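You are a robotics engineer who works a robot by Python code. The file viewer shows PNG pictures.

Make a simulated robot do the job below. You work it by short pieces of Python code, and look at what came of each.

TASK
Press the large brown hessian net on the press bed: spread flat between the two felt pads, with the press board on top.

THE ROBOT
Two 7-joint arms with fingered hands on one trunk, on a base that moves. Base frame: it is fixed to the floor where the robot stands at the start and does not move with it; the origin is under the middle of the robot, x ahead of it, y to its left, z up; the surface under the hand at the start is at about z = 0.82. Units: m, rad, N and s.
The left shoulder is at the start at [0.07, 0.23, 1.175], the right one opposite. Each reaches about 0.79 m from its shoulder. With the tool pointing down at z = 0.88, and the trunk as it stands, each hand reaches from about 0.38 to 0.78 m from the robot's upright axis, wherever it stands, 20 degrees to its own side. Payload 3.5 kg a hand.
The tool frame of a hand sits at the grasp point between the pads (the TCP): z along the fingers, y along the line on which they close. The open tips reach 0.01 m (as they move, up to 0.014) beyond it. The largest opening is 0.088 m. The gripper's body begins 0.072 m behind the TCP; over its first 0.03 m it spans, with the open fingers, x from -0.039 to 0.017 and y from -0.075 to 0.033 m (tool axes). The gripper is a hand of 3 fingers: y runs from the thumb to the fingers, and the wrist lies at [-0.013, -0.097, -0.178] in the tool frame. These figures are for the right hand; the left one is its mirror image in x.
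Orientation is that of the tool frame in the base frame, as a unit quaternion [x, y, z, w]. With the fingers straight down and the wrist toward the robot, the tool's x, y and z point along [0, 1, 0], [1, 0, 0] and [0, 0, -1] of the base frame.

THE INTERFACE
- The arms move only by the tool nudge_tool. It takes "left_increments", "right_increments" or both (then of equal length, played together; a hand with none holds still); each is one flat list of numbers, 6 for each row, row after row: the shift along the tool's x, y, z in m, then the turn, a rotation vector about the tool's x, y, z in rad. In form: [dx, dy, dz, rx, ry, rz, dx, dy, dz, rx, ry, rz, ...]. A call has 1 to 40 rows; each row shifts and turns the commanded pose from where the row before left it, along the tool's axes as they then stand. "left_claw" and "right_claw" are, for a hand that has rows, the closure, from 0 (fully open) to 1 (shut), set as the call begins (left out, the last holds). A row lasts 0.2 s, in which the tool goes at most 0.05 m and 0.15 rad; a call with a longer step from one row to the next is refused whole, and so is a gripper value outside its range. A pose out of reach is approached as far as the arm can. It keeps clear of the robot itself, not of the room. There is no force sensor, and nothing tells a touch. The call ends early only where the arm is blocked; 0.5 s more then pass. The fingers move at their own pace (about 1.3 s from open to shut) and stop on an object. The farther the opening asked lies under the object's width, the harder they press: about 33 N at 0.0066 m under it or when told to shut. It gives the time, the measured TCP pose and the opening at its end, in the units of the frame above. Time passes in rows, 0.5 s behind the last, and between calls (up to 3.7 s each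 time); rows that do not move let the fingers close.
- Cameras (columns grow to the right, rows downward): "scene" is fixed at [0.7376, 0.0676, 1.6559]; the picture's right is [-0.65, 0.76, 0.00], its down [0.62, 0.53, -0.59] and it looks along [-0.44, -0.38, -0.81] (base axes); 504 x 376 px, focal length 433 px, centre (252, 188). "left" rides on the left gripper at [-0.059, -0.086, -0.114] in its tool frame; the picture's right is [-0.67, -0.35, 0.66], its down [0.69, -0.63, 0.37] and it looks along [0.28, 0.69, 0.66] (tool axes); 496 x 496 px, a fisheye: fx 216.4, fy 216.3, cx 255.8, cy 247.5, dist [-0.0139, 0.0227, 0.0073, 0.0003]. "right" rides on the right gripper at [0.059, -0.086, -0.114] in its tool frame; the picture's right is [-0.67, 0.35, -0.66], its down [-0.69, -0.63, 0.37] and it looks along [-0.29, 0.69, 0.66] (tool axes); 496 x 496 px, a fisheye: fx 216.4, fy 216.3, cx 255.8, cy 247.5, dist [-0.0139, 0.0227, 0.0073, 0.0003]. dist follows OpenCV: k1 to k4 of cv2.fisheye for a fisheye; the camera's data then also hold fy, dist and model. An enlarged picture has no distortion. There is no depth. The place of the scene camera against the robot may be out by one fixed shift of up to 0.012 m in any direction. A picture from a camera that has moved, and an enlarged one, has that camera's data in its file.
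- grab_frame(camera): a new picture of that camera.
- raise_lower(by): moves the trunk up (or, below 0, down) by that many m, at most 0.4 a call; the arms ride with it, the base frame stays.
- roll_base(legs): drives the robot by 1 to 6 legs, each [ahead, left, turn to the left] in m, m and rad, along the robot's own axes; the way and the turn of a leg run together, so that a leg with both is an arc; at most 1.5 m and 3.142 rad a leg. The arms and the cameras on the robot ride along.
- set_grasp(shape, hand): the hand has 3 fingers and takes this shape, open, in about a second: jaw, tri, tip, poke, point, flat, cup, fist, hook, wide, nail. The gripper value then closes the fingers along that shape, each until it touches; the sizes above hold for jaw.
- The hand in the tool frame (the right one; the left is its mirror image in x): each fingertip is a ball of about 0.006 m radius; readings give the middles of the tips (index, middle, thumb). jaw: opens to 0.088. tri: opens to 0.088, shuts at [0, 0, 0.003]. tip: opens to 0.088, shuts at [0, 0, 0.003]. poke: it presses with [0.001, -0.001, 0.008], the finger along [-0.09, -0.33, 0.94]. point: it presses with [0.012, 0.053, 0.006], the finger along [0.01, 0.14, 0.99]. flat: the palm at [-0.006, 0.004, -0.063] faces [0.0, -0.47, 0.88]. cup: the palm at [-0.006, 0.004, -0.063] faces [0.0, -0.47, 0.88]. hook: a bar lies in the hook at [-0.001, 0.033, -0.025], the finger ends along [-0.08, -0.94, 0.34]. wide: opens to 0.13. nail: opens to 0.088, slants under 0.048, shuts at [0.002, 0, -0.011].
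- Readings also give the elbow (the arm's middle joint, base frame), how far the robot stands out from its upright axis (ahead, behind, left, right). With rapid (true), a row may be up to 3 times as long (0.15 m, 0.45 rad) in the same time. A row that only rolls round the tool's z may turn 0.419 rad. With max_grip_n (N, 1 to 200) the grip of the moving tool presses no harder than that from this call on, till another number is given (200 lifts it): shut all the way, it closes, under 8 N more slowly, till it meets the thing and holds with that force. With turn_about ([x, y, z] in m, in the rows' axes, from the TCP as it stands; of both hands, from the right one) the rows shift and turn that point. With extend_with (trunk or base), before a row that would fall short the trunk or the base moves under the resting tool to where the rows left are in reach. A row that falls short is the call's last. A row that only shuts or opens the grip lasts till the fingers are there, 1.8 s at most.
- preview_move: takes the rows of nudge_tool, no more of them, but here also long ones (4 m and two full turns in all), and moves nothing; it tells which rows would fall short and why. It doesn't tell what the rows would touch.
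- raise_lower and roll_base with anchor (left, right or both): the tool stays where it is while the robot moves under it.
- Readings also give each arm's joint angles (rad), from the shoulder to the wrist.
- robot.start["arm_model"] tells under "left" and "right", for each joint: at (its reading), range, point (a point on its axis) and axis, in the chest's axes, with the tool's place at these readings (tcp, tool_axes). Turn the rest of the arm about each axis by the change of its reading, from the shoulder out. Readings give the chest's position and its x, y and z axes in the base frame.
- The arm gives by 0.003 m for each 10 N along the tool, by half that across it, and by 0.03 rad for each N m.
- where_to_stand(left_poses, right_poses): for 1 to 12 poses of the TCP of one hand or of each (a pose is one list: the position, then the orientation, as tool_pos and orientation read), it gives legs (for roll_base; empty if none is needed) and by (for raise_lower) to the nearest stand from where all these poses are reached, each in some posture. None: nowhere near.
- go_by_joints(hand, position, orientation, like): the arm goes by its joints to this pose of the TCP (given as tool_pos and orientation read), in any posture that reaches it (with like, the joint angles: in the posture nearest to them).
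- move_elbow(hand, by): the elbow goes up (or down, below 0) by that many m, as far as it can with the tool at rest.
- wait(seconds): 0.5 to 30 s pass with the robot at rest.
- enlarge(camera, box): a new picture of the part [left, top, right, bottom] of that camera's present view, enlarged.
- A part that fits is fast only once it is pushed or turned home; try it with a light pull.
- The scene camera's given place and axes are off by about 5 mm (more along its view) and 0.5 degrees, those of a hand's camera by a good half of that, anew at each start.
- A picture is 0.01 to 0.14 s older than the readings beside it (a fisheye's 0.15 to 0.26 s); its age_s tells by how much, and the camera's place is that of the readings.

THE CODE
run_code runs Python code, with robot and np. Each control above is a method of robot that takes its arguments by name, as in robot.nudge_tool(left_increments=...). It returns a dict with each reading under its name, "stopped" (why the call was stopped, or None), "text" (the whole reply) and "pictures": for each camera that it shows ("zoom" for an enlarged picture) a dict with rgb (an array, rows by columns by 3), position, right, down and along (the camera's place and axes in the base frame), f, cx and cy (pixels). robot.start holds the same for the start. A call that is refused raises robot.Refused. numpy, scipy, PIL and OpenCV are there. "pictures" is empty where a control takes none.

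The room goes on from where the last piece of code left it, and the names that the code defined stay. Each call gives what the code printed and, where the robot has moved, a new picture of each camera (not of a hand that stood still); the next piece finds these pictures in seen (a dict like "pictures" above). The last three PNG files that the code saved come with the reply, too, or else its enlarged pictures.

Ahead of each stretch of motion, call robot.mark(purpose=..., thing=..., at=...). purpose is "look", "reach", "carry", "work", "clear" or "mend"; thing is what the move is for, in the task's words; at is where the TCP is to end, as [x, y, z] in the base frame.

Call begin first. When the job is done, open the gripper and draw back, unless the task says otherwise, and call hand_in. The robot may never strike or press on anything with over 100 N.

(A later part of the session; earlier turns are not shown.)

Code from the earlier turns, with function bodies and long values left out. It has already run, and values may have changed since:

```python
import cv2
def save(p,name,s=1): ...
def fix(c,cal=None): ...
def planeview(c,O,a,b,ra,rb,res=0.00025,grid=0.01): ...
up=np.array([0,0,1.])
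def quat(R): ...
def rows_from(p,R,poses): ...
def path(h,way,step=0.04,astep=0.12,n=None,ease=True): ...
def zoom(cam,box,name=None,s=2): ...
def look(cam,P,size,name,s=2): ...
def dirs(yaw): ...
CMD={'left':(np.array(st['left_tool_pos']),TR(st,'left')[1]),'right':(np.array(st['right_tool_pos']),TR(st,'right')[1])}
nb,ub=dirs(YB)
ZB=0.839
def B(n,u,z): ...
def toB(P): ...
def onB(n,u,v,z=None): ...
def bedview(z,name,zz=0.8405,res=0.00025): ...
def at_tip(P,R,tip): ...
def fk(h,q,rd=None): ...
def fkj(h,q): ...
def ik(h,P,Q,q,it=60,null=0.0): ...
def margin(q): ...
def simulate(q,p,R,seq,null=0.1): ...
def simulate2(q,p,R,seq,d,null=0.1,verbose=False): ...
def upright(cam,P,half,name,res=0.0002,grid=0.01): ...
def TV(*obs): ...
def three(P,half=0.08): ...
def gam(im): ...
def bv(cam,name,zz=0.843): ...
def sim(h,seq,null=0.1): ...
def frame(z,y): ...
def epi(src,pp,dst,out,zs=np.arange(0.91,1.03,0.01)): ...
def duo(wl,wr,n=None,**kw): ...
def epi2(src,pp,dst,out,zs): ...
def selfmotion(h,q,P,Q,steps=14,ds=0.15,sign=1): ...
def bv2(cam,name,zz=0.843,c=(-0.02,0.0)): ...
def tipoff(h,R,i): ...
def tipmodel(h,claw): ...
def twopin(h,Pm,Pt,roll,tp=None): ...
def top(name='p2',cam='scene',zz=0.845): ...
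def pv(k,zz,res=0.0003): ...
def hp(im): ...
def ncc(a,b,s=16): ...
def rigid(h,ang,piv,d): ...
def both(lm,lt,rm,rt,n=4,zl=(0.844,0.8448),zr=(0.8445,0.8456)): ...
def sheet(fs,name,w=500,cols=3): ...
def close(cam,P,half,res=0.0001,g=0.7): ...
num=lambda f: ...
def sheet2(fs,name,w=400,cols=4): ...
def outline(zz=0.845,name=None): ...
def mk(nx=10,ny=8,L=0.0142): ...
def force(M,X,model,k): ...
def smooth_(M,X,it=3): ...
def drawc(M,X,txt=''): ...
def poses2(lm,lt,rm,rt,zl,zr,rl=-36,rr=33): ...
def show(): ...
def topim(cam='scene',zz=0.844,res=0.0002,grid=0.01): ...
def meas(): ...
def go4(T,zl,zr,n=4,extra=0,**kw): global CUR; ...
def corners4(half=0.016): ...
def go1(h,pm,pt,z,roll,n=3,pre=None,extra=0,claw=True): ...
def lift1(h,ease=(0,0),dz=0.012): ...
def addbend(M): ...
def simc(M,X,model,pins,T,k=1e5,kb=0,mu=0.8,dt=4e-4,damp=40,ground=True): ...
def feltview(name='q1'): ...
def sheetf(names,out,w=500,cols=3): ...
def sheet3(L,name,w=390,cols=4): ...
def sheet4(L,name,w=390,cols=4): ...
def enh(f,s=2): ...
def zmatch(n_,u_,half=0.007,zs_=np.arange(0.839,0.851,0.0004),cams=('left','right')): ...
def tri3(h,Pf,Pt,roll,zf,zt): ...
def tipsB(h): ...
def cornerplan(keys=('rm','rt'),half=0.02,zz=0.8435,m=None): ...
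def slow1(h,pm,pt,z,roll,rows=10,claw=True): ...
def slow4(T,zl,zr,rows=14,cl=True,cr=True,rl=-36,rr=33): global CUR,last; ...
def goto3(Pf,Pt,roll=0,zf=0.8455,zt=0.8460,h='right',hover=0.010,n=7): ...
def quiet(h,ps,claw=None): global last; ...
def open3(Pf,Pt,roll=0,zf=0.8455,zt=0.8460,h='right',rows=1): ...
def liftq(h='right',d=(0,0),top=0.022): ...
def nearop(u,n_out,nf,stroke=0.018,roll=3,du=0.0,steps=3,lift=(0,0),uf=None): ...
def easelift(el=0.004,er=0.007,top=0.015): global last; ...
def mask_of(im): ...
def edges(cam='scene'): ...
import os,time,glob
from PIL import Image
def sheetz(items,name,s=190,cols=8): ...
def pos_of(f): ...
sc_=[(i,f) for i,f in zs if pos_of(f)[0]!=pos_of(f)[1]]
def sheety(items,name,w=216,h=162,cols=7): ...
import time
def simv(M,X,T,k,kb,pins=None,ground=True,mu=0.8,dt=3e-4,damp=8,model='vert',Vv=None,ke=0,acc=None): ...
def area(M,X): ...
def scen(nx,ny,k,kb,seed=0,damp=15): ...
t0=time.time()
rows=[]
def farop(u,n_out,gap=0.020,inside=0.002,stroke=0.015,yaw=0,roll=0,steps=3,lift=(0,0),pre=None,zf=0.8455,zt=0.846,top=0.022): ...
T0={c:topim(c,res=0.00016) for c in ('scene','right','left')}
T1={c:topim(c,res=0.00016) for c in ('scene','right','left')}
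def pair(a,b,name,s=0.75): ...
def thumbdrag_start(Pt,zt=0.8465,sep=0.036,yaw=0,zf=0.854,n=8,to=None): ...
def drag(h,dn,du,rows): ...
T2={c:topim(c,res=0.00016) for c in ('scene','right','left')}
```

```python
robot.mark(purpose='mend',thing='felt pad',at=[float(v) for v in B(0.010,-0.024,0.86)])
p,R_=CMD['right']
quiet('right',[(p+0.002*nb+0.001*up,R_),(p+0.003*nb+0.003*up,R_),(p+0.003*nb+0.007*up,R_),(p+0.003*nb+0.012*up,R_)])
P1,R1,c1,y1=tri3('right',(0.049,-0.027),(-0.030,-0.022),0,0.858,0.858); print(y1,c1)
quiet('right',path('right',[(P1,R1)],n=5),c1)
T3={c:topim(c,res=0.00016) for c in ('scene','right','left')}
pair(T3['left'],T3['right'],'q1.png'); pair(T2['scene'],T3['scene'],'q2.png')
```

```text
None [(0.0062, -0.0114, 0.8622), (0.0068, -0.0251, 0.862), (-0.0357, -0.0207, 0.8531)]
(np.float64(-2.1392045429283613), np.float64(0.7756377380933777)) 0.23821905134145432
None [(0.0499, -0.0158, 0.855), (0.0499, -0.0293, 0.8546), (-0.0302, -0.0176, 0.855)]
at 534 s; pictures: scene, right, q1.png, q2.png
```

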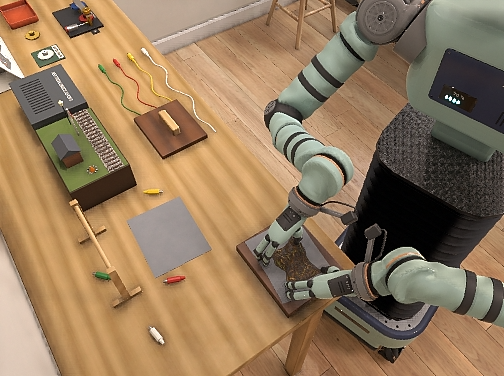

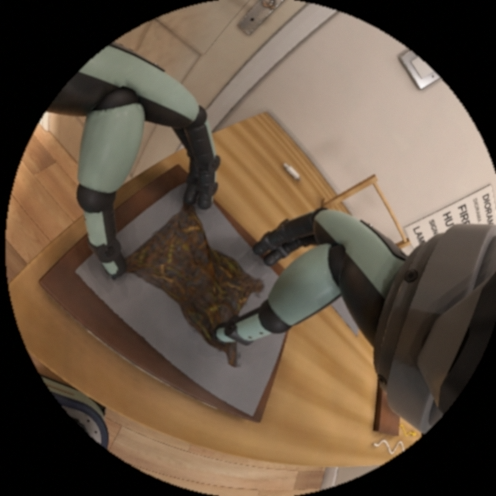

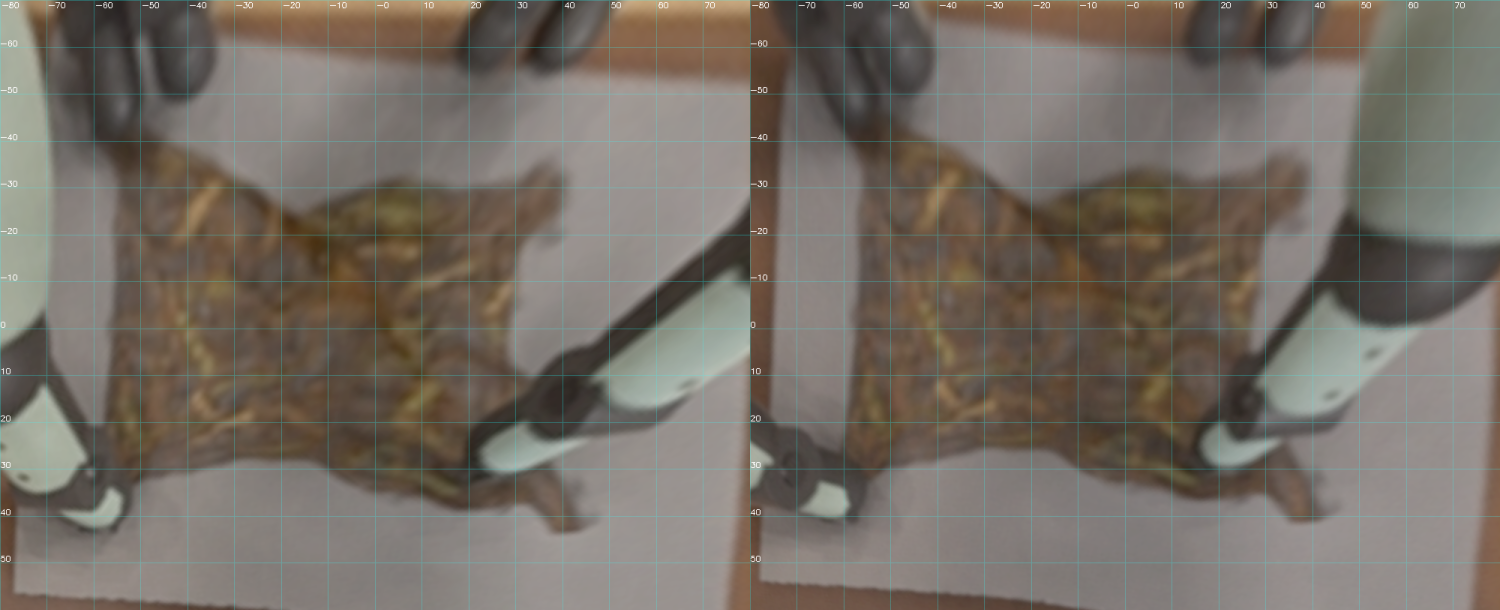

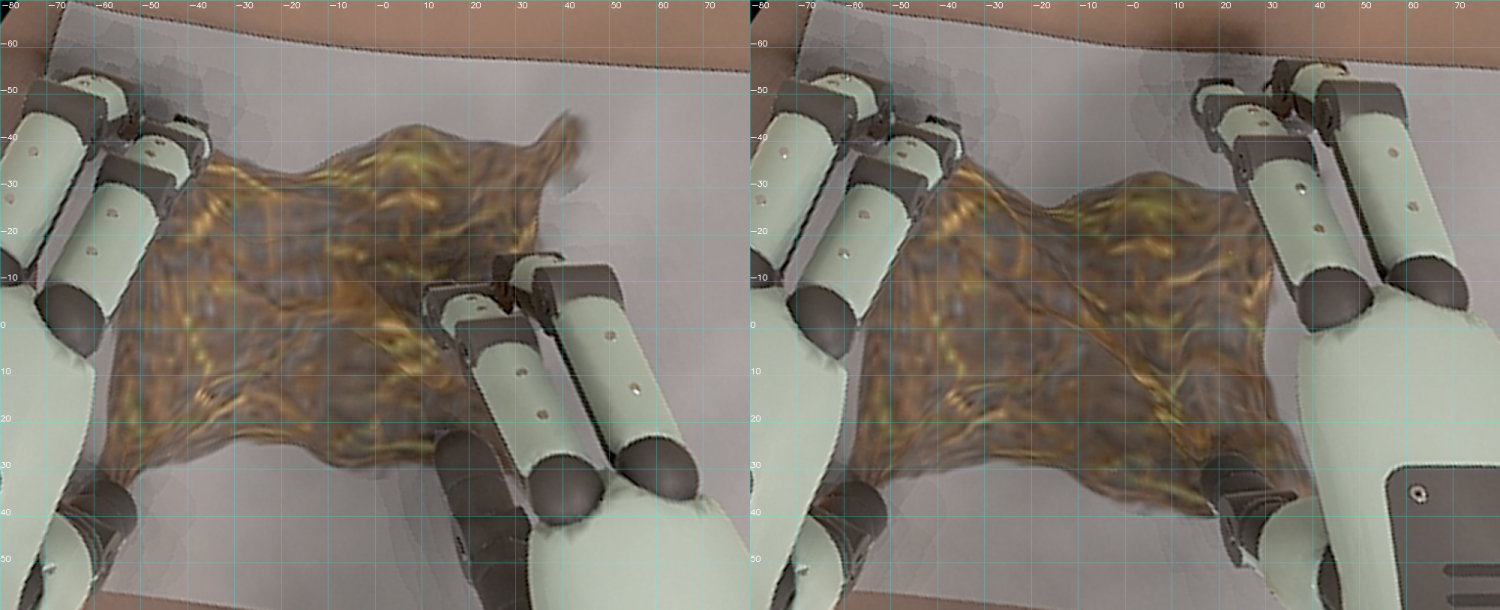

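```python
import scipy.sparse as sp
def prep(nx,ny):
    M=mk(nx,ny,0.13/(nx-1)); addbend(M); E=M['Ed']; m=len(E)
    M['D']=sp.csr_matrix((np.r_[-np.ones(m),np.ones(m)],(np.r_[np.arange(m),np.arange(m)],np.r_[E[:,0],E[:,1]])),shape=(m,nx*ny)); M['DT']=M['D'].T.tocsr(); M['Qs']=sp.csr_matrix(M['Q']); return M
def sime(M,X,T,k,kb=0,pins=None,ground=True,mu=0.8,dt=4e-4,damp=2,cd=0.0,Vv=None,ret=False):
    X=X.copy(); Vv=np.zeros_like(X) if Vv is None else Vv.copy(); g=np.array([0,0,-9.8])
    for s in range(int(T/dt)):
        d=M['D']@X; l=np.sqrt((d*d).sum(1))+1e-9; e=d/l[:,None]; f=k*(l-M['l0'])
        if cd: f=f+cd*((M['D']@Vv)*e).sum(1)
        F=-(M['DT']@(f[:,None]*e))+g-damp*Vv
        if kb: F-=kb*(M['Qs']@X)
        Vv+=dt*F
        if ground:
            dv=np.maximum(0,-X[:,2]/dt-Vv[:,2]); Vv[:,2]+=dv
            vt=np.sqrt(Vv[:,0]**2+Vv[:,1]**2)+1e-9; Vv[:,:2]*=np.maximum(0,1-mu*dv/vt)[:,None]
        X+=dt*Vv
        if pins:
            for i,p in pins(s*dt).items(): X[i]=p; Vv[i]=0
    return X
def llr(n,s):
    i=np.arange(n); S=[]
    for a in i:
        w=np.exp(-0.5*((i-a)/s)**2); A_=np.c_[np.ones(n),i-a]; S.append(np.linalg.solve(A_.T@(w[:,None]*A_),A_.T*w)[0])
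    return np.array(S)
def vis(M,X,s=0.8):
    G=X.reshape(M['nx'],M['ny'],3); return np.einsum('ai,bj,ijk->abk',llr(M['nx'],s),llr(M['ny'],s),G).reshape(-1,3)
def drawe(M,X,txt='',s=0.8,view=None):
    im=np.full((330,380,3),255,np.uint8); Y=X-X.mean(0) if view is None else (X-X.mean(0))[:,view]*[1,-1,1]
    px=lambda P:np.round(P[...,:2]*2300+[190,170]).astype(np.int32)
    T=M['Tr']; a=Y[T[:,1]]-Y[T[:,0]]; b=Y[T[:,2]]-Y[T[:,0]]; sg=(a[:,0]*b[:,1]-a[:,1]*b[:,0]); sg*=np.sign(sg.sum())
    for t in T[sg<0]: cv2.fillPoly(im,[px(Y[t])],(255,200,200))
    for a_,b_ in M['Ed']: cv2.line(im,tuple(map(int,px(Y[a_]))),tuple(map(int,px(Y[b_]))),(170,170,255),1)
    G=smooth_(M,vis(M,Y,s) if s else Y)
    for r_ in list(G[::8])+list(G.transpose(1,0,2)[::8]): cv2.polylines(im,[px(r_)],False,(120,60,0),1,cv2.LINE_AA)
    cv2.putText(im,txt+' z %.0f A %.2f/%.2f'%((X[:,2].max()-X[:,2].min())*1000,*area(M,X)),(3,12),0,0.4,(0,0,0),1); return im
def cycle(M,X,k,kb,tgt,rng,cd,rad=0.005,inset=0.005):
    nx,ny=M['nx'],M['ny']; Vs=vis(M,X); P={}
    for c in [0,ny-1,(nx-1)*ny,nx*ny-1]:
        sgn=np.sign(M['X0'][c]); q=Vs[c,:2]-inset*sgn/1.414; d=np.linalg.norm(X[:,:2]-q,axis=1); ids=np.where(d<max(rad,d.min()+1e-6))[0]
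        for i in ids: P[i]=(X[i]*[1,1,0],np.r_[sgn*tgt+rng.normal(0,0.002,2)-q,0])
    Y=sime(M,X,0.6,k,kb,lambda t:{i:a+b*min(1,t/0.45) for i,(a,b) in P.items()},cd=cd); return Y,sime(M,Y+rng.normal(0,2e-4,X.shape)*[0,0,1],0.35,k,kb,cd=cd)
t0=time.time(); rows=[]
for nx,ny,k,kb,cd in [(14,11,1e5,0,30),(14,11,3e5,0,10),(10,8,1e5,0,30),(10,8,1e5,100,10)]:
    M=prep(nx,ny); rng=np.random.default_rng(1); X=np.c_[M['X0'],np.zeros(nx*ny)]; row=[]
    for it in range(6):
        Y,X=cycle(M,X,k,kb,np.array([0.066,0.051])*(1.1 if it<2 else 0.93),rng,cd)
        if it in(0,2): row.append(drawe(M,X,'%d k%.0e it%d'%(nx,k,it)))
    row+= [drawe(M,Y,'pull'),drawe(M,X,'rel')]; rows.append(np.hstack(row))
save(np.vstack(rows),'q1.png'); print(time.time()-t0)
```

```text
8.814300298690796
at 534 s; pictures: q1.png
```

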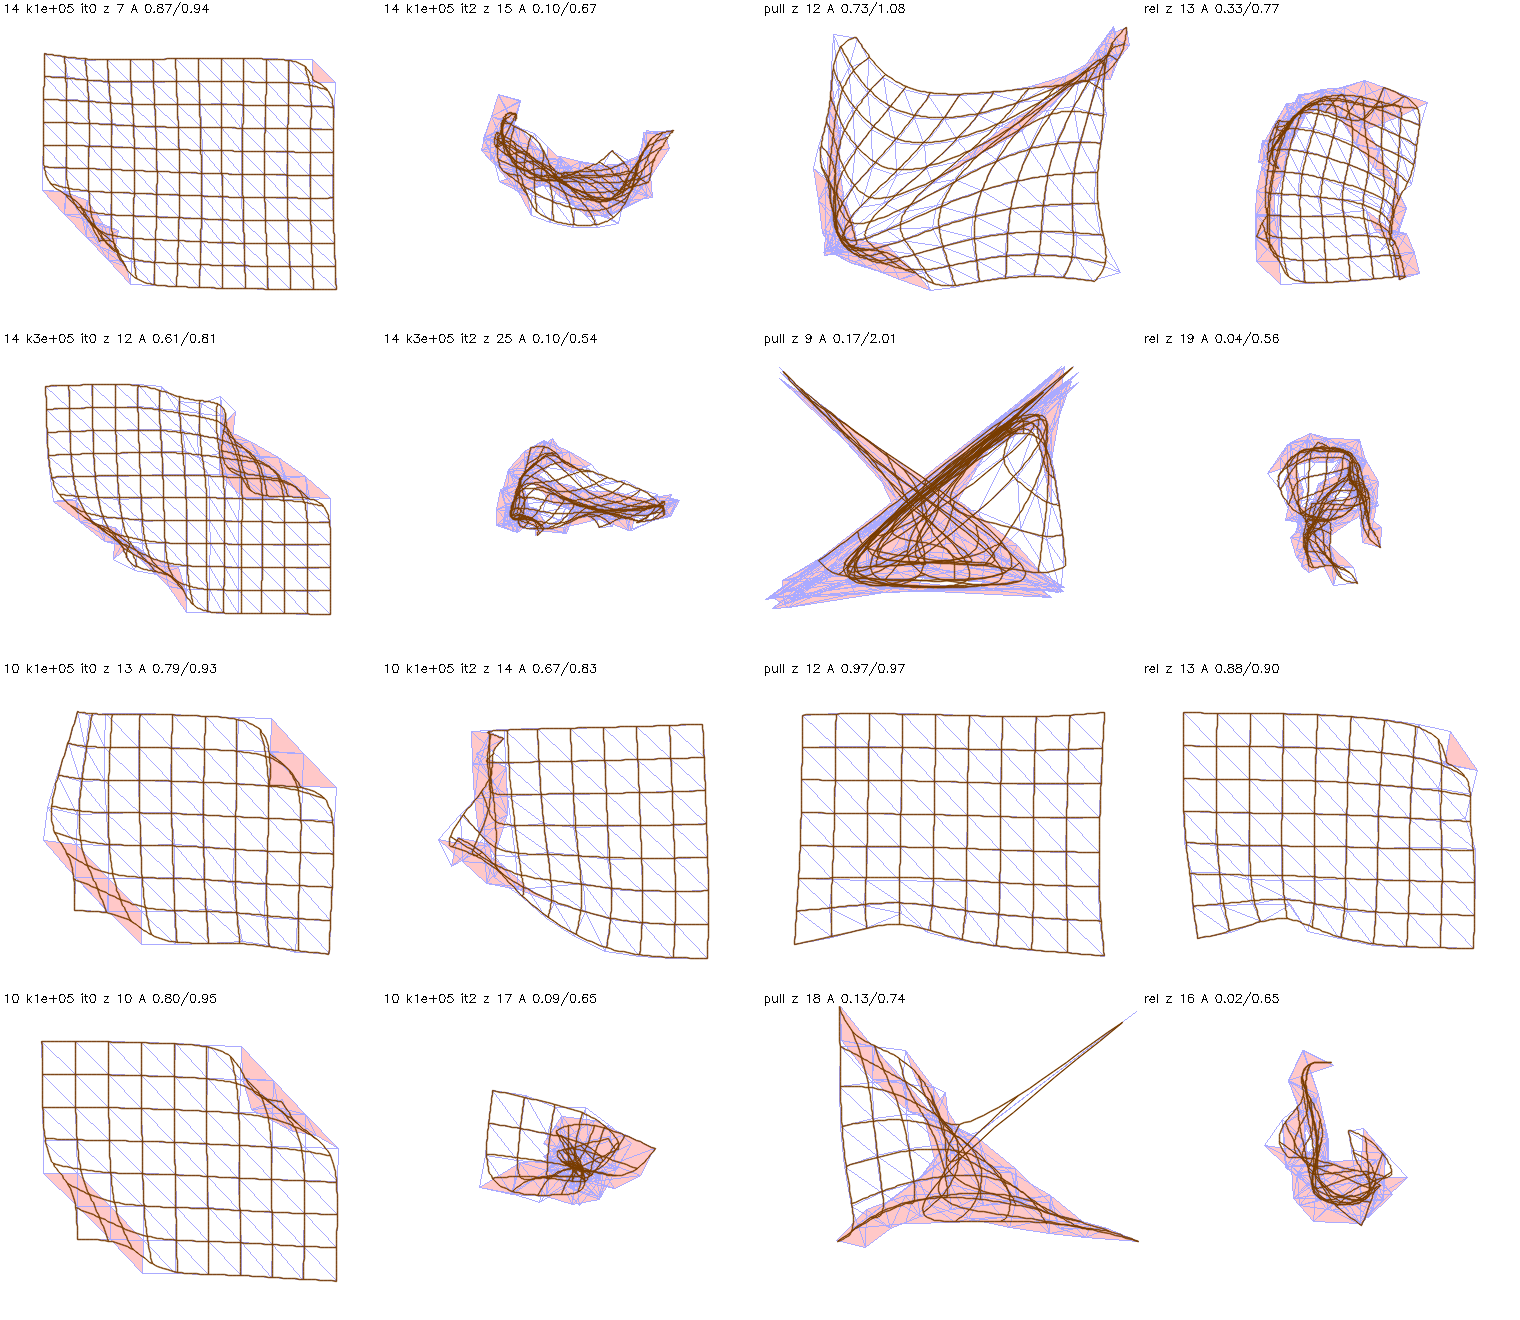

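```python
def hemmed(M,rng):
    nx,ny=M['nx'],M['ny']; G=np.c_[M['X0'],np.zeros(nx*ny)].reshape(nx,ny,3).copy()
    G[0,:,0]=G[2,:,0]; G[-1,:,0]=G[-3,:,0]; G[:,0,1]=G[:,2,1]; G[:,-1,1]=G[:,-3,1]
    X=G.reshape(-1,3)+rng.normal(0,2e-4,(nx*ny,3)); X[:,2]=np.abs(X[:,2]); return X
def pull4(M,X,k,cd,tgt,ids_of,T=0.8,kb=0):
    nx,ny=M['nx'],M['ny']; P={}
    for c in [0,ny-1,(nx-1)*ny,nx*ny-1]:
        sgn=np.sign(M['X0'][c]); q,ids=ids_of(X,c,sgn)
        for i in ids: P[i]=(X[i]*[1,1,0],np.r_[sgn*tgt-q,0])
    Y=sime(M,X,T,k,kb,lambda t:{i:a+b*min(1,t/(0.8*T)) for i,(a,b) in P.items()},cd=cd,dt=2e-4)
    return Y,sime(M,Y,0.3,k,kb,cd=cd,dt=2e-4)
truec=lambda X,c,s:(X[c,:2],[c])
def visc(M,inset=0.006,rad=0.008):
    def g(X,c,s):
        q=vis(M,X)[c,:2]-inset*s/1.414; d=np.linalg.norm(X[:,:2]-q,axis=1); return q,np.where(d<max(rad,d.min()+1e-6))[0]
    return g
t0=time.time(); rows=[]
for nx,ny,k,cd in [(11,9,3e4,500),(11,9,1e5,500),(13,10,3e4,500)]:
    M=prep(nx,ny); rng=np.random.default_rng(1); X=sime(M,hemmed(M,rng),0.2,k,cd=cd,dt=2e-4); row=[drawe(M,X,'hem %d k%.0e'%(nx,k))]
    Y,X1=pull4(M,X,k,cd,np.array([0.052,0.042]),truec); row+=[drawe(M,Y,'true 104x84'),drawe(M,X1,'rel')]
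    Y,X2=pull4(M,X1,k,cd,np.array([0.063,0.049]),truec); row+=[drawe(M,X2,'true 126x98 rel')]
    rows.append(np.hstack(row))
save(np.vstack(rows),'q1.png'); print(time.time()-t0)
```

```text
6.240826845169067
at 534 s; pictures: q1.png
```

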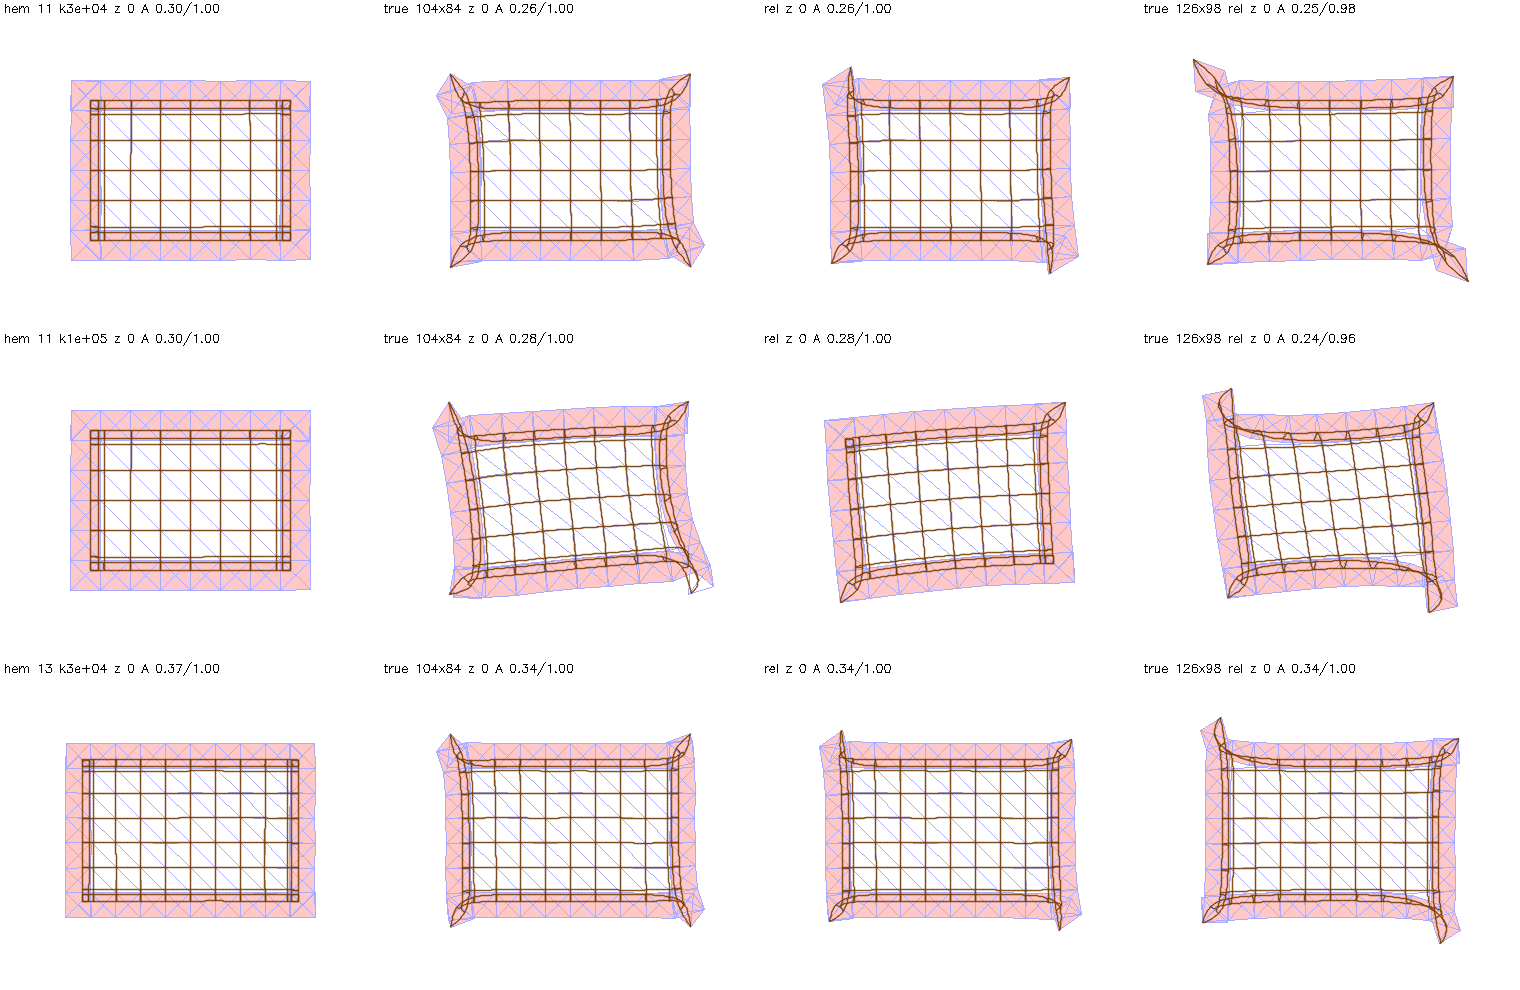

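```python
def closest(P,A_,B_,C_):
    # barycentric weights of the closest points on triangles
    e0=B_-A_; e1=C_-A_; d=P-A_; a=(e0*e0).sum(1); b=(e0*e1).sum(1); c=(e1*e1).sum(1); f=(e0*d).sum(1); g=(e1*d).sum(1); det=a*c-b*b+1e-16
    s=(c*f-b*g)/det; t=(a*g-b*f)/det; ins=(s>=0)&(t>=0)&(s+t<=1)
    s1=np.clip(f/(a+1e-12),0,1); t2=np.clip(g/(c+1e-12),0,1); w=np.clip((g-f+a-b)/(a-2*b+c+1e-12),0,1)
    S=np.stack([s,s1,0*s,1-w]); T_=np.stack([t,0*s,t2,w]); q=S*S*a+2*S*T_*b+T_*T_*c-2*S*f-2*T_*g; q[0,~ins]=1e9
    j=q.argmin(0); i=np.arange(len(s)); s=S[j,i]; t=T_[j,i]; return np.stack([1-s-t,s,t],1)
def simb(M,X,T,balls,k=3e4,cd=400,kc=1.2e5,mub=1.2,mug=0.5,dt=2e-4,damp=5,kb=0,R=0.006,snap=None,pins=None,bf=1500,rng=np.random.default_rng(0)):
    X=X.copy(); Vv=np.zeros_like(X); g=np.array([0,0,-9.8]); Tr=M['Tr']; n=len(X); out=[]; N=int(T/dt)
    if 'z0' not in M: M['z0']=rng.uniform(0,0.0005,n)
    z0=M['z0']
    for s in range(N):
        t=s*dt; d=M['D']@X; l=np.sqrt((d*d).sum(1))+1e-9; e=d/l[:,None]; f=k*(l-M['l0'])+cd*((M['D']@Vv)*e).sum(1)
        F=-(M['DT']@(f[:,None]*e))+g-damp*Vv
        if kb: F-=kb*(M['Qs']@X)
        if balls:
            C=balls(t); Vb=(balls(t+dt)-C)/dt
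            if s%10==0:
                cen=X[Tr].mean(1); rad=np.linalg.norm(X[Tr]-cen[:,None],axis=2).max(1); bi,ti=np.where(np.linalg.norm(C[:,None]-cen[None],axis=2)<R+rad+0.001); tt=Tr[ti]
            if len(ti):
                XT=X[tt]; W=closest(C[bi],XT[:,0],XT[:,1],XT[:,2]); dq=(W[:,:,None]*XT).sum(1)-C[bi]; dist=np.sqrt((dq*dq).sum(1))+1e-9; pen=np.maximum(0,R-dist); nn=dq/dist[:,None]
                vr=(W[:,:,None]*Vv[tt]).sum(1)-Vb[bi]; vt=vr-(vr*nn).sum(1)[:,None]*nn; sp_=np.sqrt((vt*vt).sum(1))+1e-9; fn=kc*pen
                Fc=fn[:,None]*nn-(np.minimum(mub*fn,bf*sp_)/sp_)[:,None]*vt
                for a in range(3): F[:,a]+=np.bincount(tt.ravel(),(W*Fc[:,a:a+1]).ravel(),n)
        Vv+=dt*F
        dv=np.maximum(0,(z0-X[:,2])/dt-Vv[:,2]); dv=np.minimum(dv,np.maximum(0,-Vv[:,2])+0.002); Vv[:,2]+=dv
        vt=np.sqrt(Vv[:,0]**2+Vv[:,1]**2)+1e-9; Vv[:,:2]*=np.maximum(0,1-mug*dv/vt)[:,None]
        X+=dt*Vv
        if pins:
            for i,p in pins(t).items(): X[i]=p; Vv[i]=0
    return X
print('ok')
```

```text
ok
at 534 s; pictures: none, as the robot has not moved
```

```python
def simb(M,X,T,balls,k=3e4,cd=400,kc=4e5,kt=4e5,mub=1.2,mug=0.5,dt=2e-4,damp=5,kb=0,R=0.006,pins=None,snaps=(),ground=True,rng=np.random.default_rng(0)):
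    X=X.copy(); Vv=np.zeros_like(X); g=np.array([0,0,-9.8]); Tr=M['Tr']; n=len(X); out=[]; N=int(T/dt); sn=[int(a/dt) for a in snaps]
    if 'z0' not in M: M['z0']=rng.uniform(0,0.0004,n)
    z0=M['z0']; XI=np.zeros((len(balls(0)) if balls else 1,len(Tr),3))
    for s in range(N):
        t=s*dt; d=M['D']@X; l=np.sqrt((d*d).sum(1))+1e-9; e=d/l[:,None]; f=k*(l-M['l0'])+cd*((M['D']@Vv)*e).sum(1)
        F=-(M['DT']@(f[:,None]*e))+g-damp*Vv
        if kb: F-=kb*(M['Qs']@X)
        if balls:
            if s%10==0:
                C0=balls(t); Vb=(balls(t+10*dt)-C0)/(10*dt)
                cen=X[Tr].mean(1); rad=np.linalg.norm(X[Tr]-cen[:,None],axis=2).max(1); bi,ti=np.where(np.linalg.norm(C0[:,None]-cen[None],axis=2)<R+rad+0.001); tt=Tr[ti]
            C=C0+Vb*dt*(s%10)
            if len(ti):
                XT=X[tt]; W=closest(C[bi],XT[:,0],XT[:,1],XT[:,2]); dq=(W[:,:,None]*XT).sum(1)-C[bi]; dist=np.sqrt((dq*dq).sum(1))+1e-9; pen=np.maximum(0,R-dist); nn=dq/dist[:,None]
                vr=(W[:,:,None]*Vv[tt]).sum(1)-Vb[bi]; xi=XI[bi,ti]+vr*dt; xi-=(xi*nn).sum(1)[:,None]*nn; fn=kc*pen; m_=np.sqrt((xi*xi).sum(1))+1e-12
                xi*=np.minimum(1,mub*fn/kt/m_)[:,None]; XI[bi,ti]=xi
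                Fc=fn[:,None]*nn-kt*xi
                for a in range(3): F[:,a]+=np.bincount(tt.ravel(),(W*Fc[:,a:a+1]).ravel(),n)
        Vv+=dt*F
        if ground:
            dv=np.maximum(0,(z0-X[:,2])/dt-Vv[:,2]); dv=np.minimum(dv,np.maximum(0,-Vv[:,2])+0.002); Vv[:,2]+=dv
            vt=np.sqrt(Vv[:,0]**2+Vv[:,1]**2)+1e-9; Vv[:,:2]*=np.maximum(0,1-mug*dv/vt)[:,None]
        X+=dt*Vv
        if pins:
            for i,p in pins(t).items(): X[i]=p; Vv[i]=0
        if s in sn: out.append(X.copy())
    return out+[X]
def traj(keys):
    ts=np.array([a for a,_ in keys]); P=np.array([b for _,b in keys],float)
    def f(t):
        i=min(max(np.searchsorted(ts,t)-1,0),len(ts)-2); w=np.clip((t-ts[i])/(ts[i+1]-ts[i]),0,1); return P[i]*(1-w)+P[i+1]*w
    return f
def drawf(M,X,txt='',balls=None,s=0.8,sc=2100):
    im=np.full((300,380,3),255,np.uint8); Y=X
    px=lambda P:np.round(P[...,:2]*[sc,-sc]+[190,160]).astype(np.int32)
    T=M['Tr']; a=Y[T[:,1]]-Y[T[:,0]]; b=Y[T[:,2]]-Y[T[:,0]]; sg=(a[:,0]*b[:,1]-a[:,1]*b[:,0]); sg*=np.sign(sg.sum())
    for t in T[sg<0]: cv2.fillPoly(im,[px(Y[t])],(255,200,200))
    for a_,b_ in M['Ed']: cv2.line(im,tuple(map(int,px(Y[a_]))),tuple(map(int,px(Y[b_]))),(170,170,255),1)
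    G=smooth_(M,vis(M,Y,s) if s else Y)
    for r_ in list(G[::8])+list(G.transpose(1,0,2)[::8]): cv2.polylines(im,[px(r_)],False,(120,60,0),1,cv2.LINE_AA)
    Gx=X.reshape(M['nx'],M['ny'],3); ring=np.r_[Gx[:,0],Gx[-1,:],Gx[::-1,-1],Gx[0,::-1]]; cv2.polylines(im,[px(ring)],True,(0,150,0),1,cv2.LINE_AA)
    if balls is not None:
        for c in balls: cv2.circle(im,tuple(map(int,px(c))),int(0.006*sc),(255,0,0),1)
    cv2.putText(im,txt+' z %.0f A %.2f'%((X[:,2].max()-X[:,2].min())*1000,area(M,X)[0]),(3,12),0,0.4,(0,0,0),1); return im
M=prep(13,10); rng=np.random.default_rng(1); X=sime(M,hemmed(M,rng),0.2,3e4,cd=500,dt=2e-4); _,XH=pull4(M,X,3e4,500,np.array([0.052,0.042]),truec); XH[:,:2]-=XH[:,:2].mean(0)
yo=vis(M,XH).reshape(13,10,3)[6,:,1].max(); print('visible far outline',yo,'physical',XH.reshape(13,10,3)[6,:,1].max())
def wipe(X,stroke,inside=0.002,gap=0.022,pen=0.001,x=0.005,**kw):
    z=0.006-pen; y=yo-inside; b=lambda dy,zz:[[x-0.007,y+dy,zz],[x+0.007,y+dy,zz],[x,y-gap,zz]]; Ts=stroke/0.08
    f=traj([(0,b(0,0.008)),(0.06,b(0,z)),(0.06+Ts,b(stroke,z)),(0.1+Ts,b(stroke,z)),(0.25+Ts,b(stroke,0.008)),(0.32+Ts,b(stroke,0.025))])
    Y,Z_=simb(M,X,0.45+Ts,f,snaps=[0.09+Ts],**kw); return Y,Z_,f(0.09+Ts)
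t0=time.time(); rows=[]
for pen in (0.0008,0.0018):
  for mug in (0.3,0.8):
    row=[]
    for st in (0.015,0.032):
        Y,Z_,c=wipe(XH,st,pen=pen,mug=mug); row+=[drawf(M,Y,'st %.0f pen %.1f mug %.1f'%(st*1e3,pen*1e3,mug),c),drawf(M,Z_,'rel')]
    rows.append(np.hstack(row))
save(np.vstack(rows),'q1.png'); print(time.time()-t0)
```

```text
visible far outline 0.03238584935392003 physical 0.03786962129700092
12.533284425735474
at 534 s; pictures: q1.png
```

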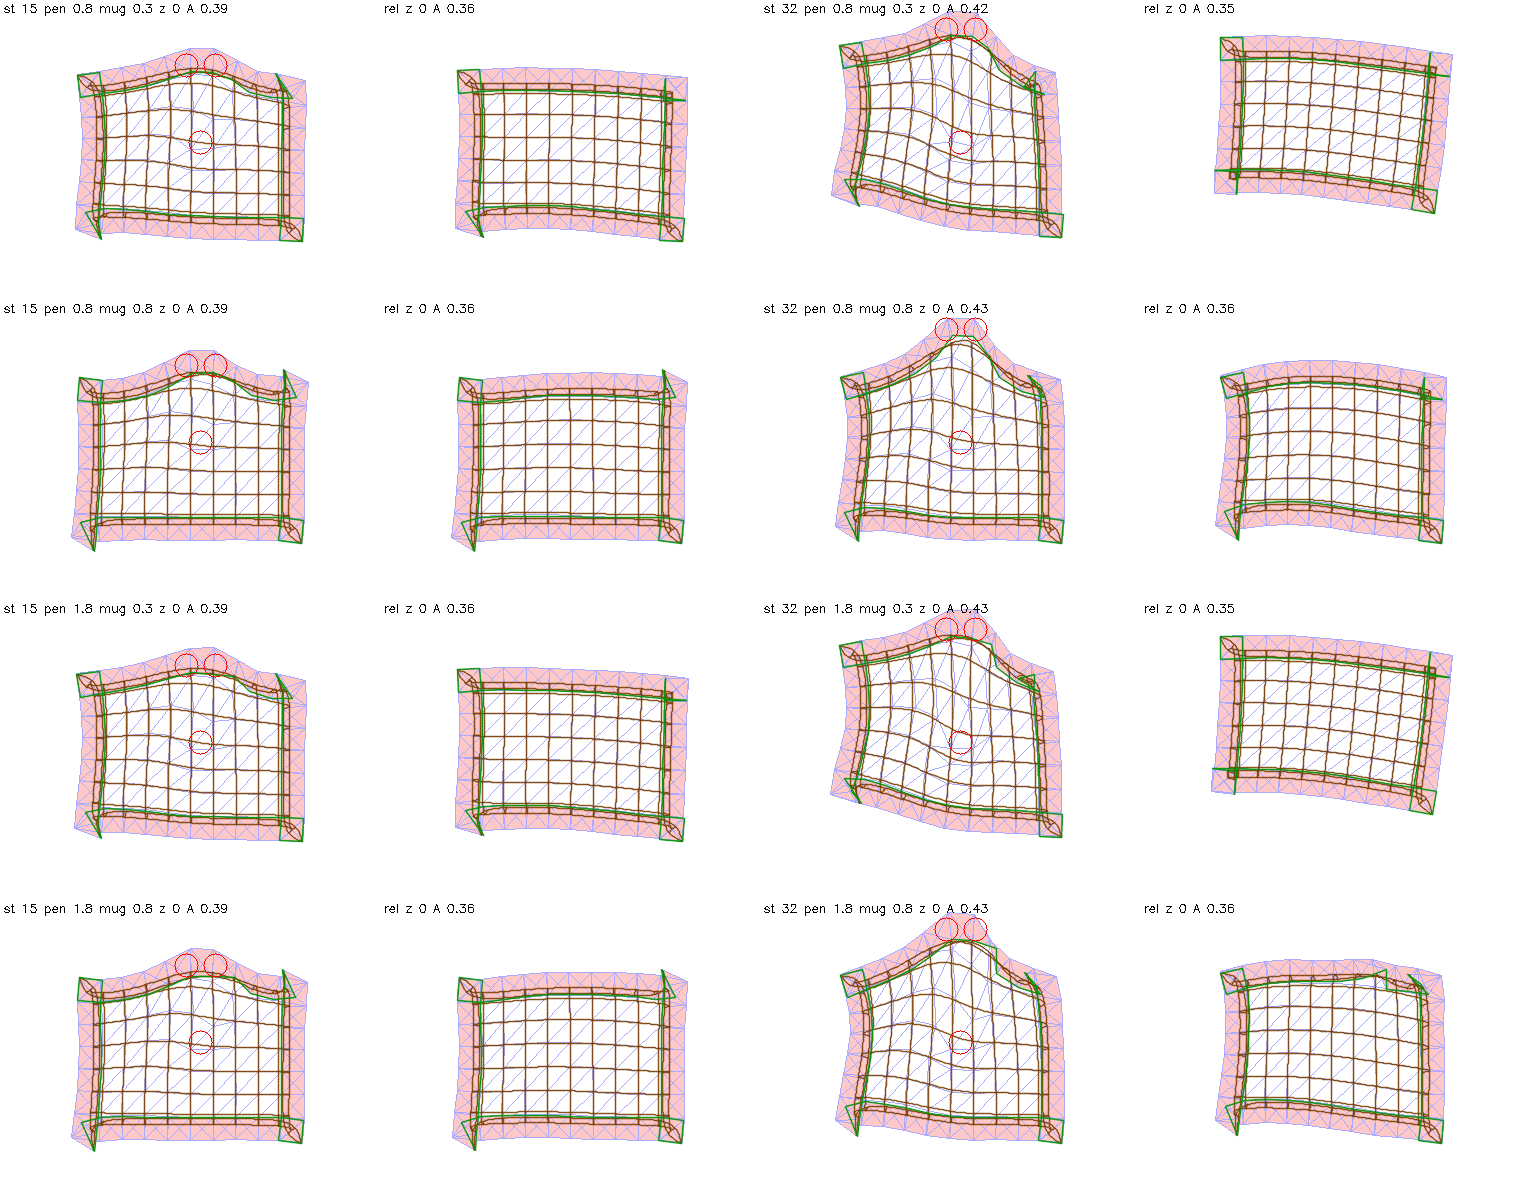

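```python
nx,ny=13,10; CI=dict(LN=0,LF=ny-1,RN=(nx-1)*ny,RF=nx*ny-1)
def pinmove(M,X,goals,T,k,cd=400,hold=0.15,ground=True,kb=0,damp=5,dt=2e-4):
    # goals: list of dict(node->pos) keyframes
    ids=list(goals[0]); keys=[(0,[X[i] for i in ids])]+[(T*(j+1)/len(goals),[g[i] for i in ids]) for j,g in enumerate(goals)]; f=traj(keys)
    return simb(M,X,T+hold,None,k=k,cd=cd,pins=lambda t:dict(zip(ids,f(t))),ground=ground,kb=kb,damp=damp,dt=dt)[-1]
relax=lambda M,X,k,cd=400:simb(M,X,0.3,None,k=k,cd=cd)[-1]
t0=time.time(); rows=[]
for k in (3e4,5e5):
    row=[]
    for a,b in ((0.066,0.051),(0.073,0.057)):
        g={CI['LN']:[-a,-b,0],CI['LF']:[-a,b,0],CI['RN']:[a,-b,0],CI['RF']:[a,b,0]}
        Y=pinmove(M,XH,[g],0.5,k); row+=[drawf(M,Y,'k%.0e 4c %.0fx%.0f'%(k,2e3*a,2e3*b))]
        g2={i:np.array(p)*[0.064/a,0.049/b,0] for i,p in g.items()}; row+=[drawf(M,relax(M,pinmove(M,Y,[g2],0.3,k),k),'eased')]
    rows.append(np.hstack(row)); row=[]
    for a in (0.066,0.075):
        g=lambda a_,y,z:{CI['LF']:[-a_,y,z],CI['RF']:[a_,y,z]}
        Y=pinmove(M,XH,[g(0.055,0.04,0.02),g(a,0.0,0.07),g(a,-0.02,0.12),g(0.065,-0.02,0.12)],1.0,k,hold=0.4)
        row+=[drawf(M,(Y-[0,0,0.07])[:,[0,2,1]],'hang %.0f'%(2e3*a))]
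        Y=pinmove(M,Y,[g(0.065,-0.02,0.09),g(0.065,0.015,0.05),g(0.064,0.05,0.003)],0.9,k); row+=[drawf(M,relax(M,Y,k),'laid')]
    rows.append(np.hstack(row))
save(np.vstack(rows),'q1.png'); print(time.time()-t0)
```

```text
15.560924530029297
at 534 s; pictures: q1.png
```

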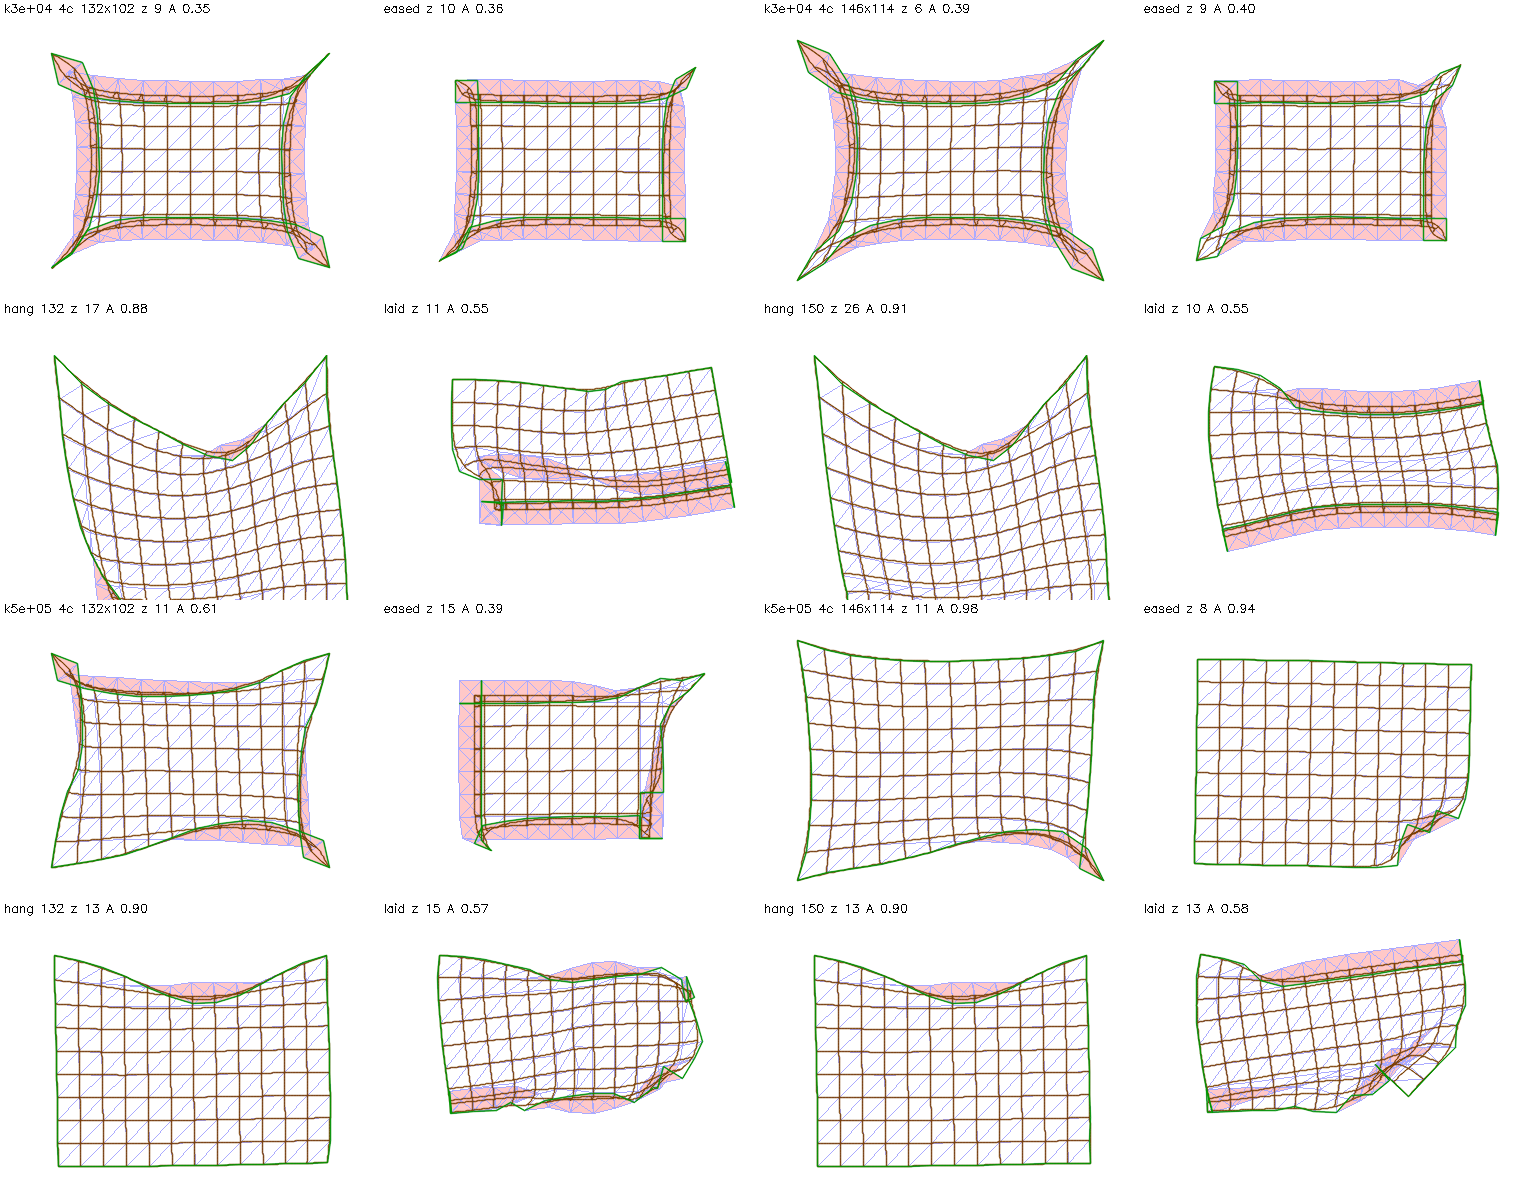

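```python
im=Image.open('pics/1294_zoom.png'); print(im.info, im.size)
```

```text
{} (504, 376)
at 534 s; pictures: none, as the robot has not moved
```

```python
print([f for f in os.listdir('pics') if f.startswith('1294')])
refs={s:look('scene',B(0,0,ZB),s,None) for s in (0.2,0.22,0.24,0.25,0.26)}
def oldtop(i,res=0.00042):
    a=np.array(Image.open('pics/%d_zoom.png'%i).convert('RGB'))
    if a.shape!=(376,504,3): return None
    best=None
    for s,z in refs.items():
        if z['rgb'].shape!=a.shape: continue
        e=np.median(np.abs(z['rgb'].astype(float)-a))
        if best is None or e<best[0]: best=(e,s)
    if best is None or best[0]>5: return None
    z=dict(refs[best[1]]); z['rgb']=a
    im=gam(planeview(fix(z),B(0,0,0.844),-ub,-nb,(-0.08,0.08),(-0.063,0.063),res=res,grid=0.02)).copy(); cv2.putText(im,str(i),(320,290),0,0.6,(255,255,0),2); return im
good=[(i,oldtop(i)) for i,f in sc_ if 570<i<1560]; good=[(i,a) for i,a in good if a is not None]; print([i for i,_ in good])
```

```text
['1294_zoom.json', '1294_zoom.png']
[637, 647, 703, 710]
at 534 s; pictures: 2139_zoom.png, 2141_zoom.png, 2143_zoom.png
```

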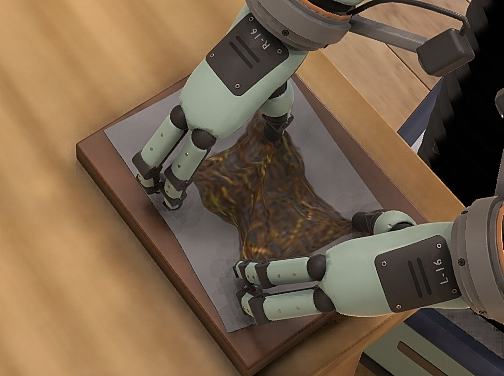

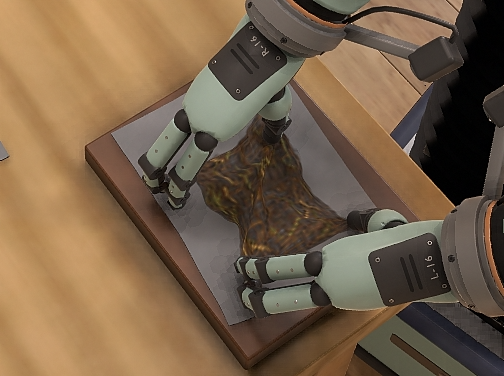

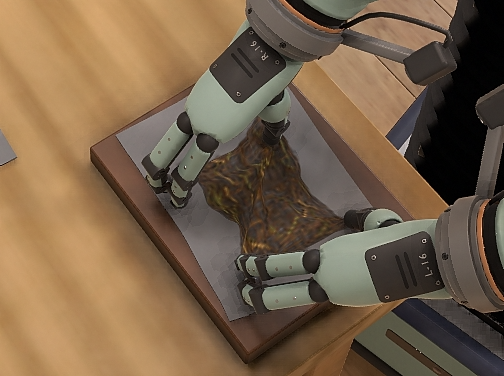

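```python
import json
print(json.load(open('pics/1294_zoom.json')))
def loadcam(i):
    j=json.load(open('pics/%d_zoom.json'%i)); c={k:(np.array(v) if isinstance(v,list) else v) for k,v in j.items()}; c['rgb']=np.array(Image.open('pics/%d_zoom.png'%i).convert('RGB')); c['cam']='scene'; return c
good=[]
for i,f in sc_+[(i,None) for i in (571,579,598,605,614,619)]:
    c=loadcam(i)
    if abs(c['position'][2]-1.6559)<0.01 and 1200<c['f']<2100: good.append(i)
good=sorted(good); print(good)
def oldtop(i,res=0.00053):
    im=gam(planeview(fix(loadcam(i)),B(0,0,0.844),-ub,-nb,(-0.08,0.08),(-0.063,0.063),res=res,grid=0.02)).copy(); cv2.putText(im,str(i),(250,230),0,0.55,(255,255,0),2); return im
sel=[i for i in good if 1215<i<1500][:25]
ims=[oldtop(i) for i in sel]
while len(ims)%5: ims.append(0*ims[0])
save(np.vstack([np.hstack(ims[k:k+5]) for k in range(0,len(ims),5)]),'q1.png')
```

```text
{'position': [0.7376, 0.0676, 1.6559], 'right': [-0.6505, 0.7595, 0.0], 'down': [0.6157, 0.5273, -0.5855], 'along': [-0.4447, -0.3809, -0.8107], 'f': 1680.0, 'cx': 104.7, 'cy': -89.2, 'age_s': 0.048}
[571, 579, 598, 619, 627, 637, 647, 659, 662, 669, 677, 685, 692, 699, 703, 710, 720, 729, 737, 745, 753, 763, 766, 781, 785, 793, 802, 806, 813, 820, 826, 840, 843, 848, 863, 866, 925, 932, 934, 942, 948, 954, 957, 989, 996, 1001, 1006, 1012, 1014, 1047, 1052, 1056, 1149, 1184, 1217, 1225, 1227, 1285, 1287, 1292, 1294, 1312, 1314, 1345, 1347, 1377, 1386, 1388, 1391, 1393, 1422, 1463, 1492, 1521, 1526, 1532, 1539, 1547, 1616, 1627, 1632, 1640, 1648, 1667, 1698, 1726, 1742, 1790, 1819, 1828, 1842, 1854, 1863, 1876, 1897, 1928, 1938, 1959, 1964, 1972, 1983, 2016, 2047, 2082, 2086, 2088, 2091]
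at 534 s; pictures: q1.png
```

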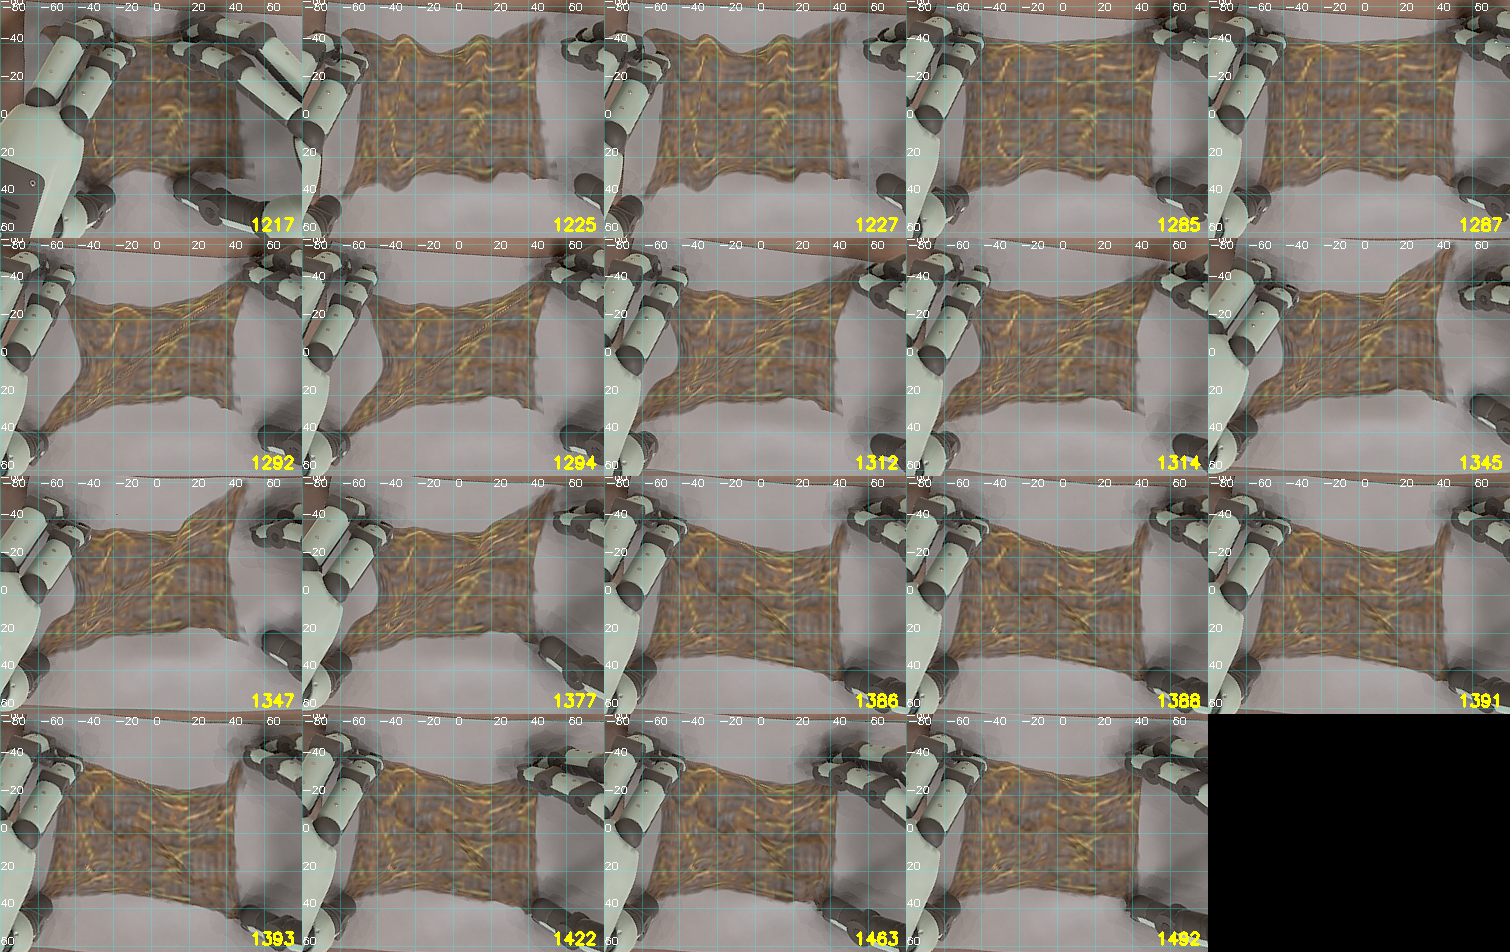

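```python
def oldbig(i,res=0.00021,ru=(-0.08,0.08),rn=(-0.063,0.063)):
    im=gam(planeview(fix(loadcam(i)),B(0,0,0.844),-ub,-nb,ru,rn,res=res,grid=0.02)).copy(); cv2.putText(im,str(i),(20,40),0,0.7,(255,255,0),2); return im
save(np.vstack([np.hstack([oldbig(1227),oldbig(1347)]),np.hstack([oldbig(579),oldbig(766)])]),'q1.png')
```

```text
at 534 s; pictures: q1.png
```

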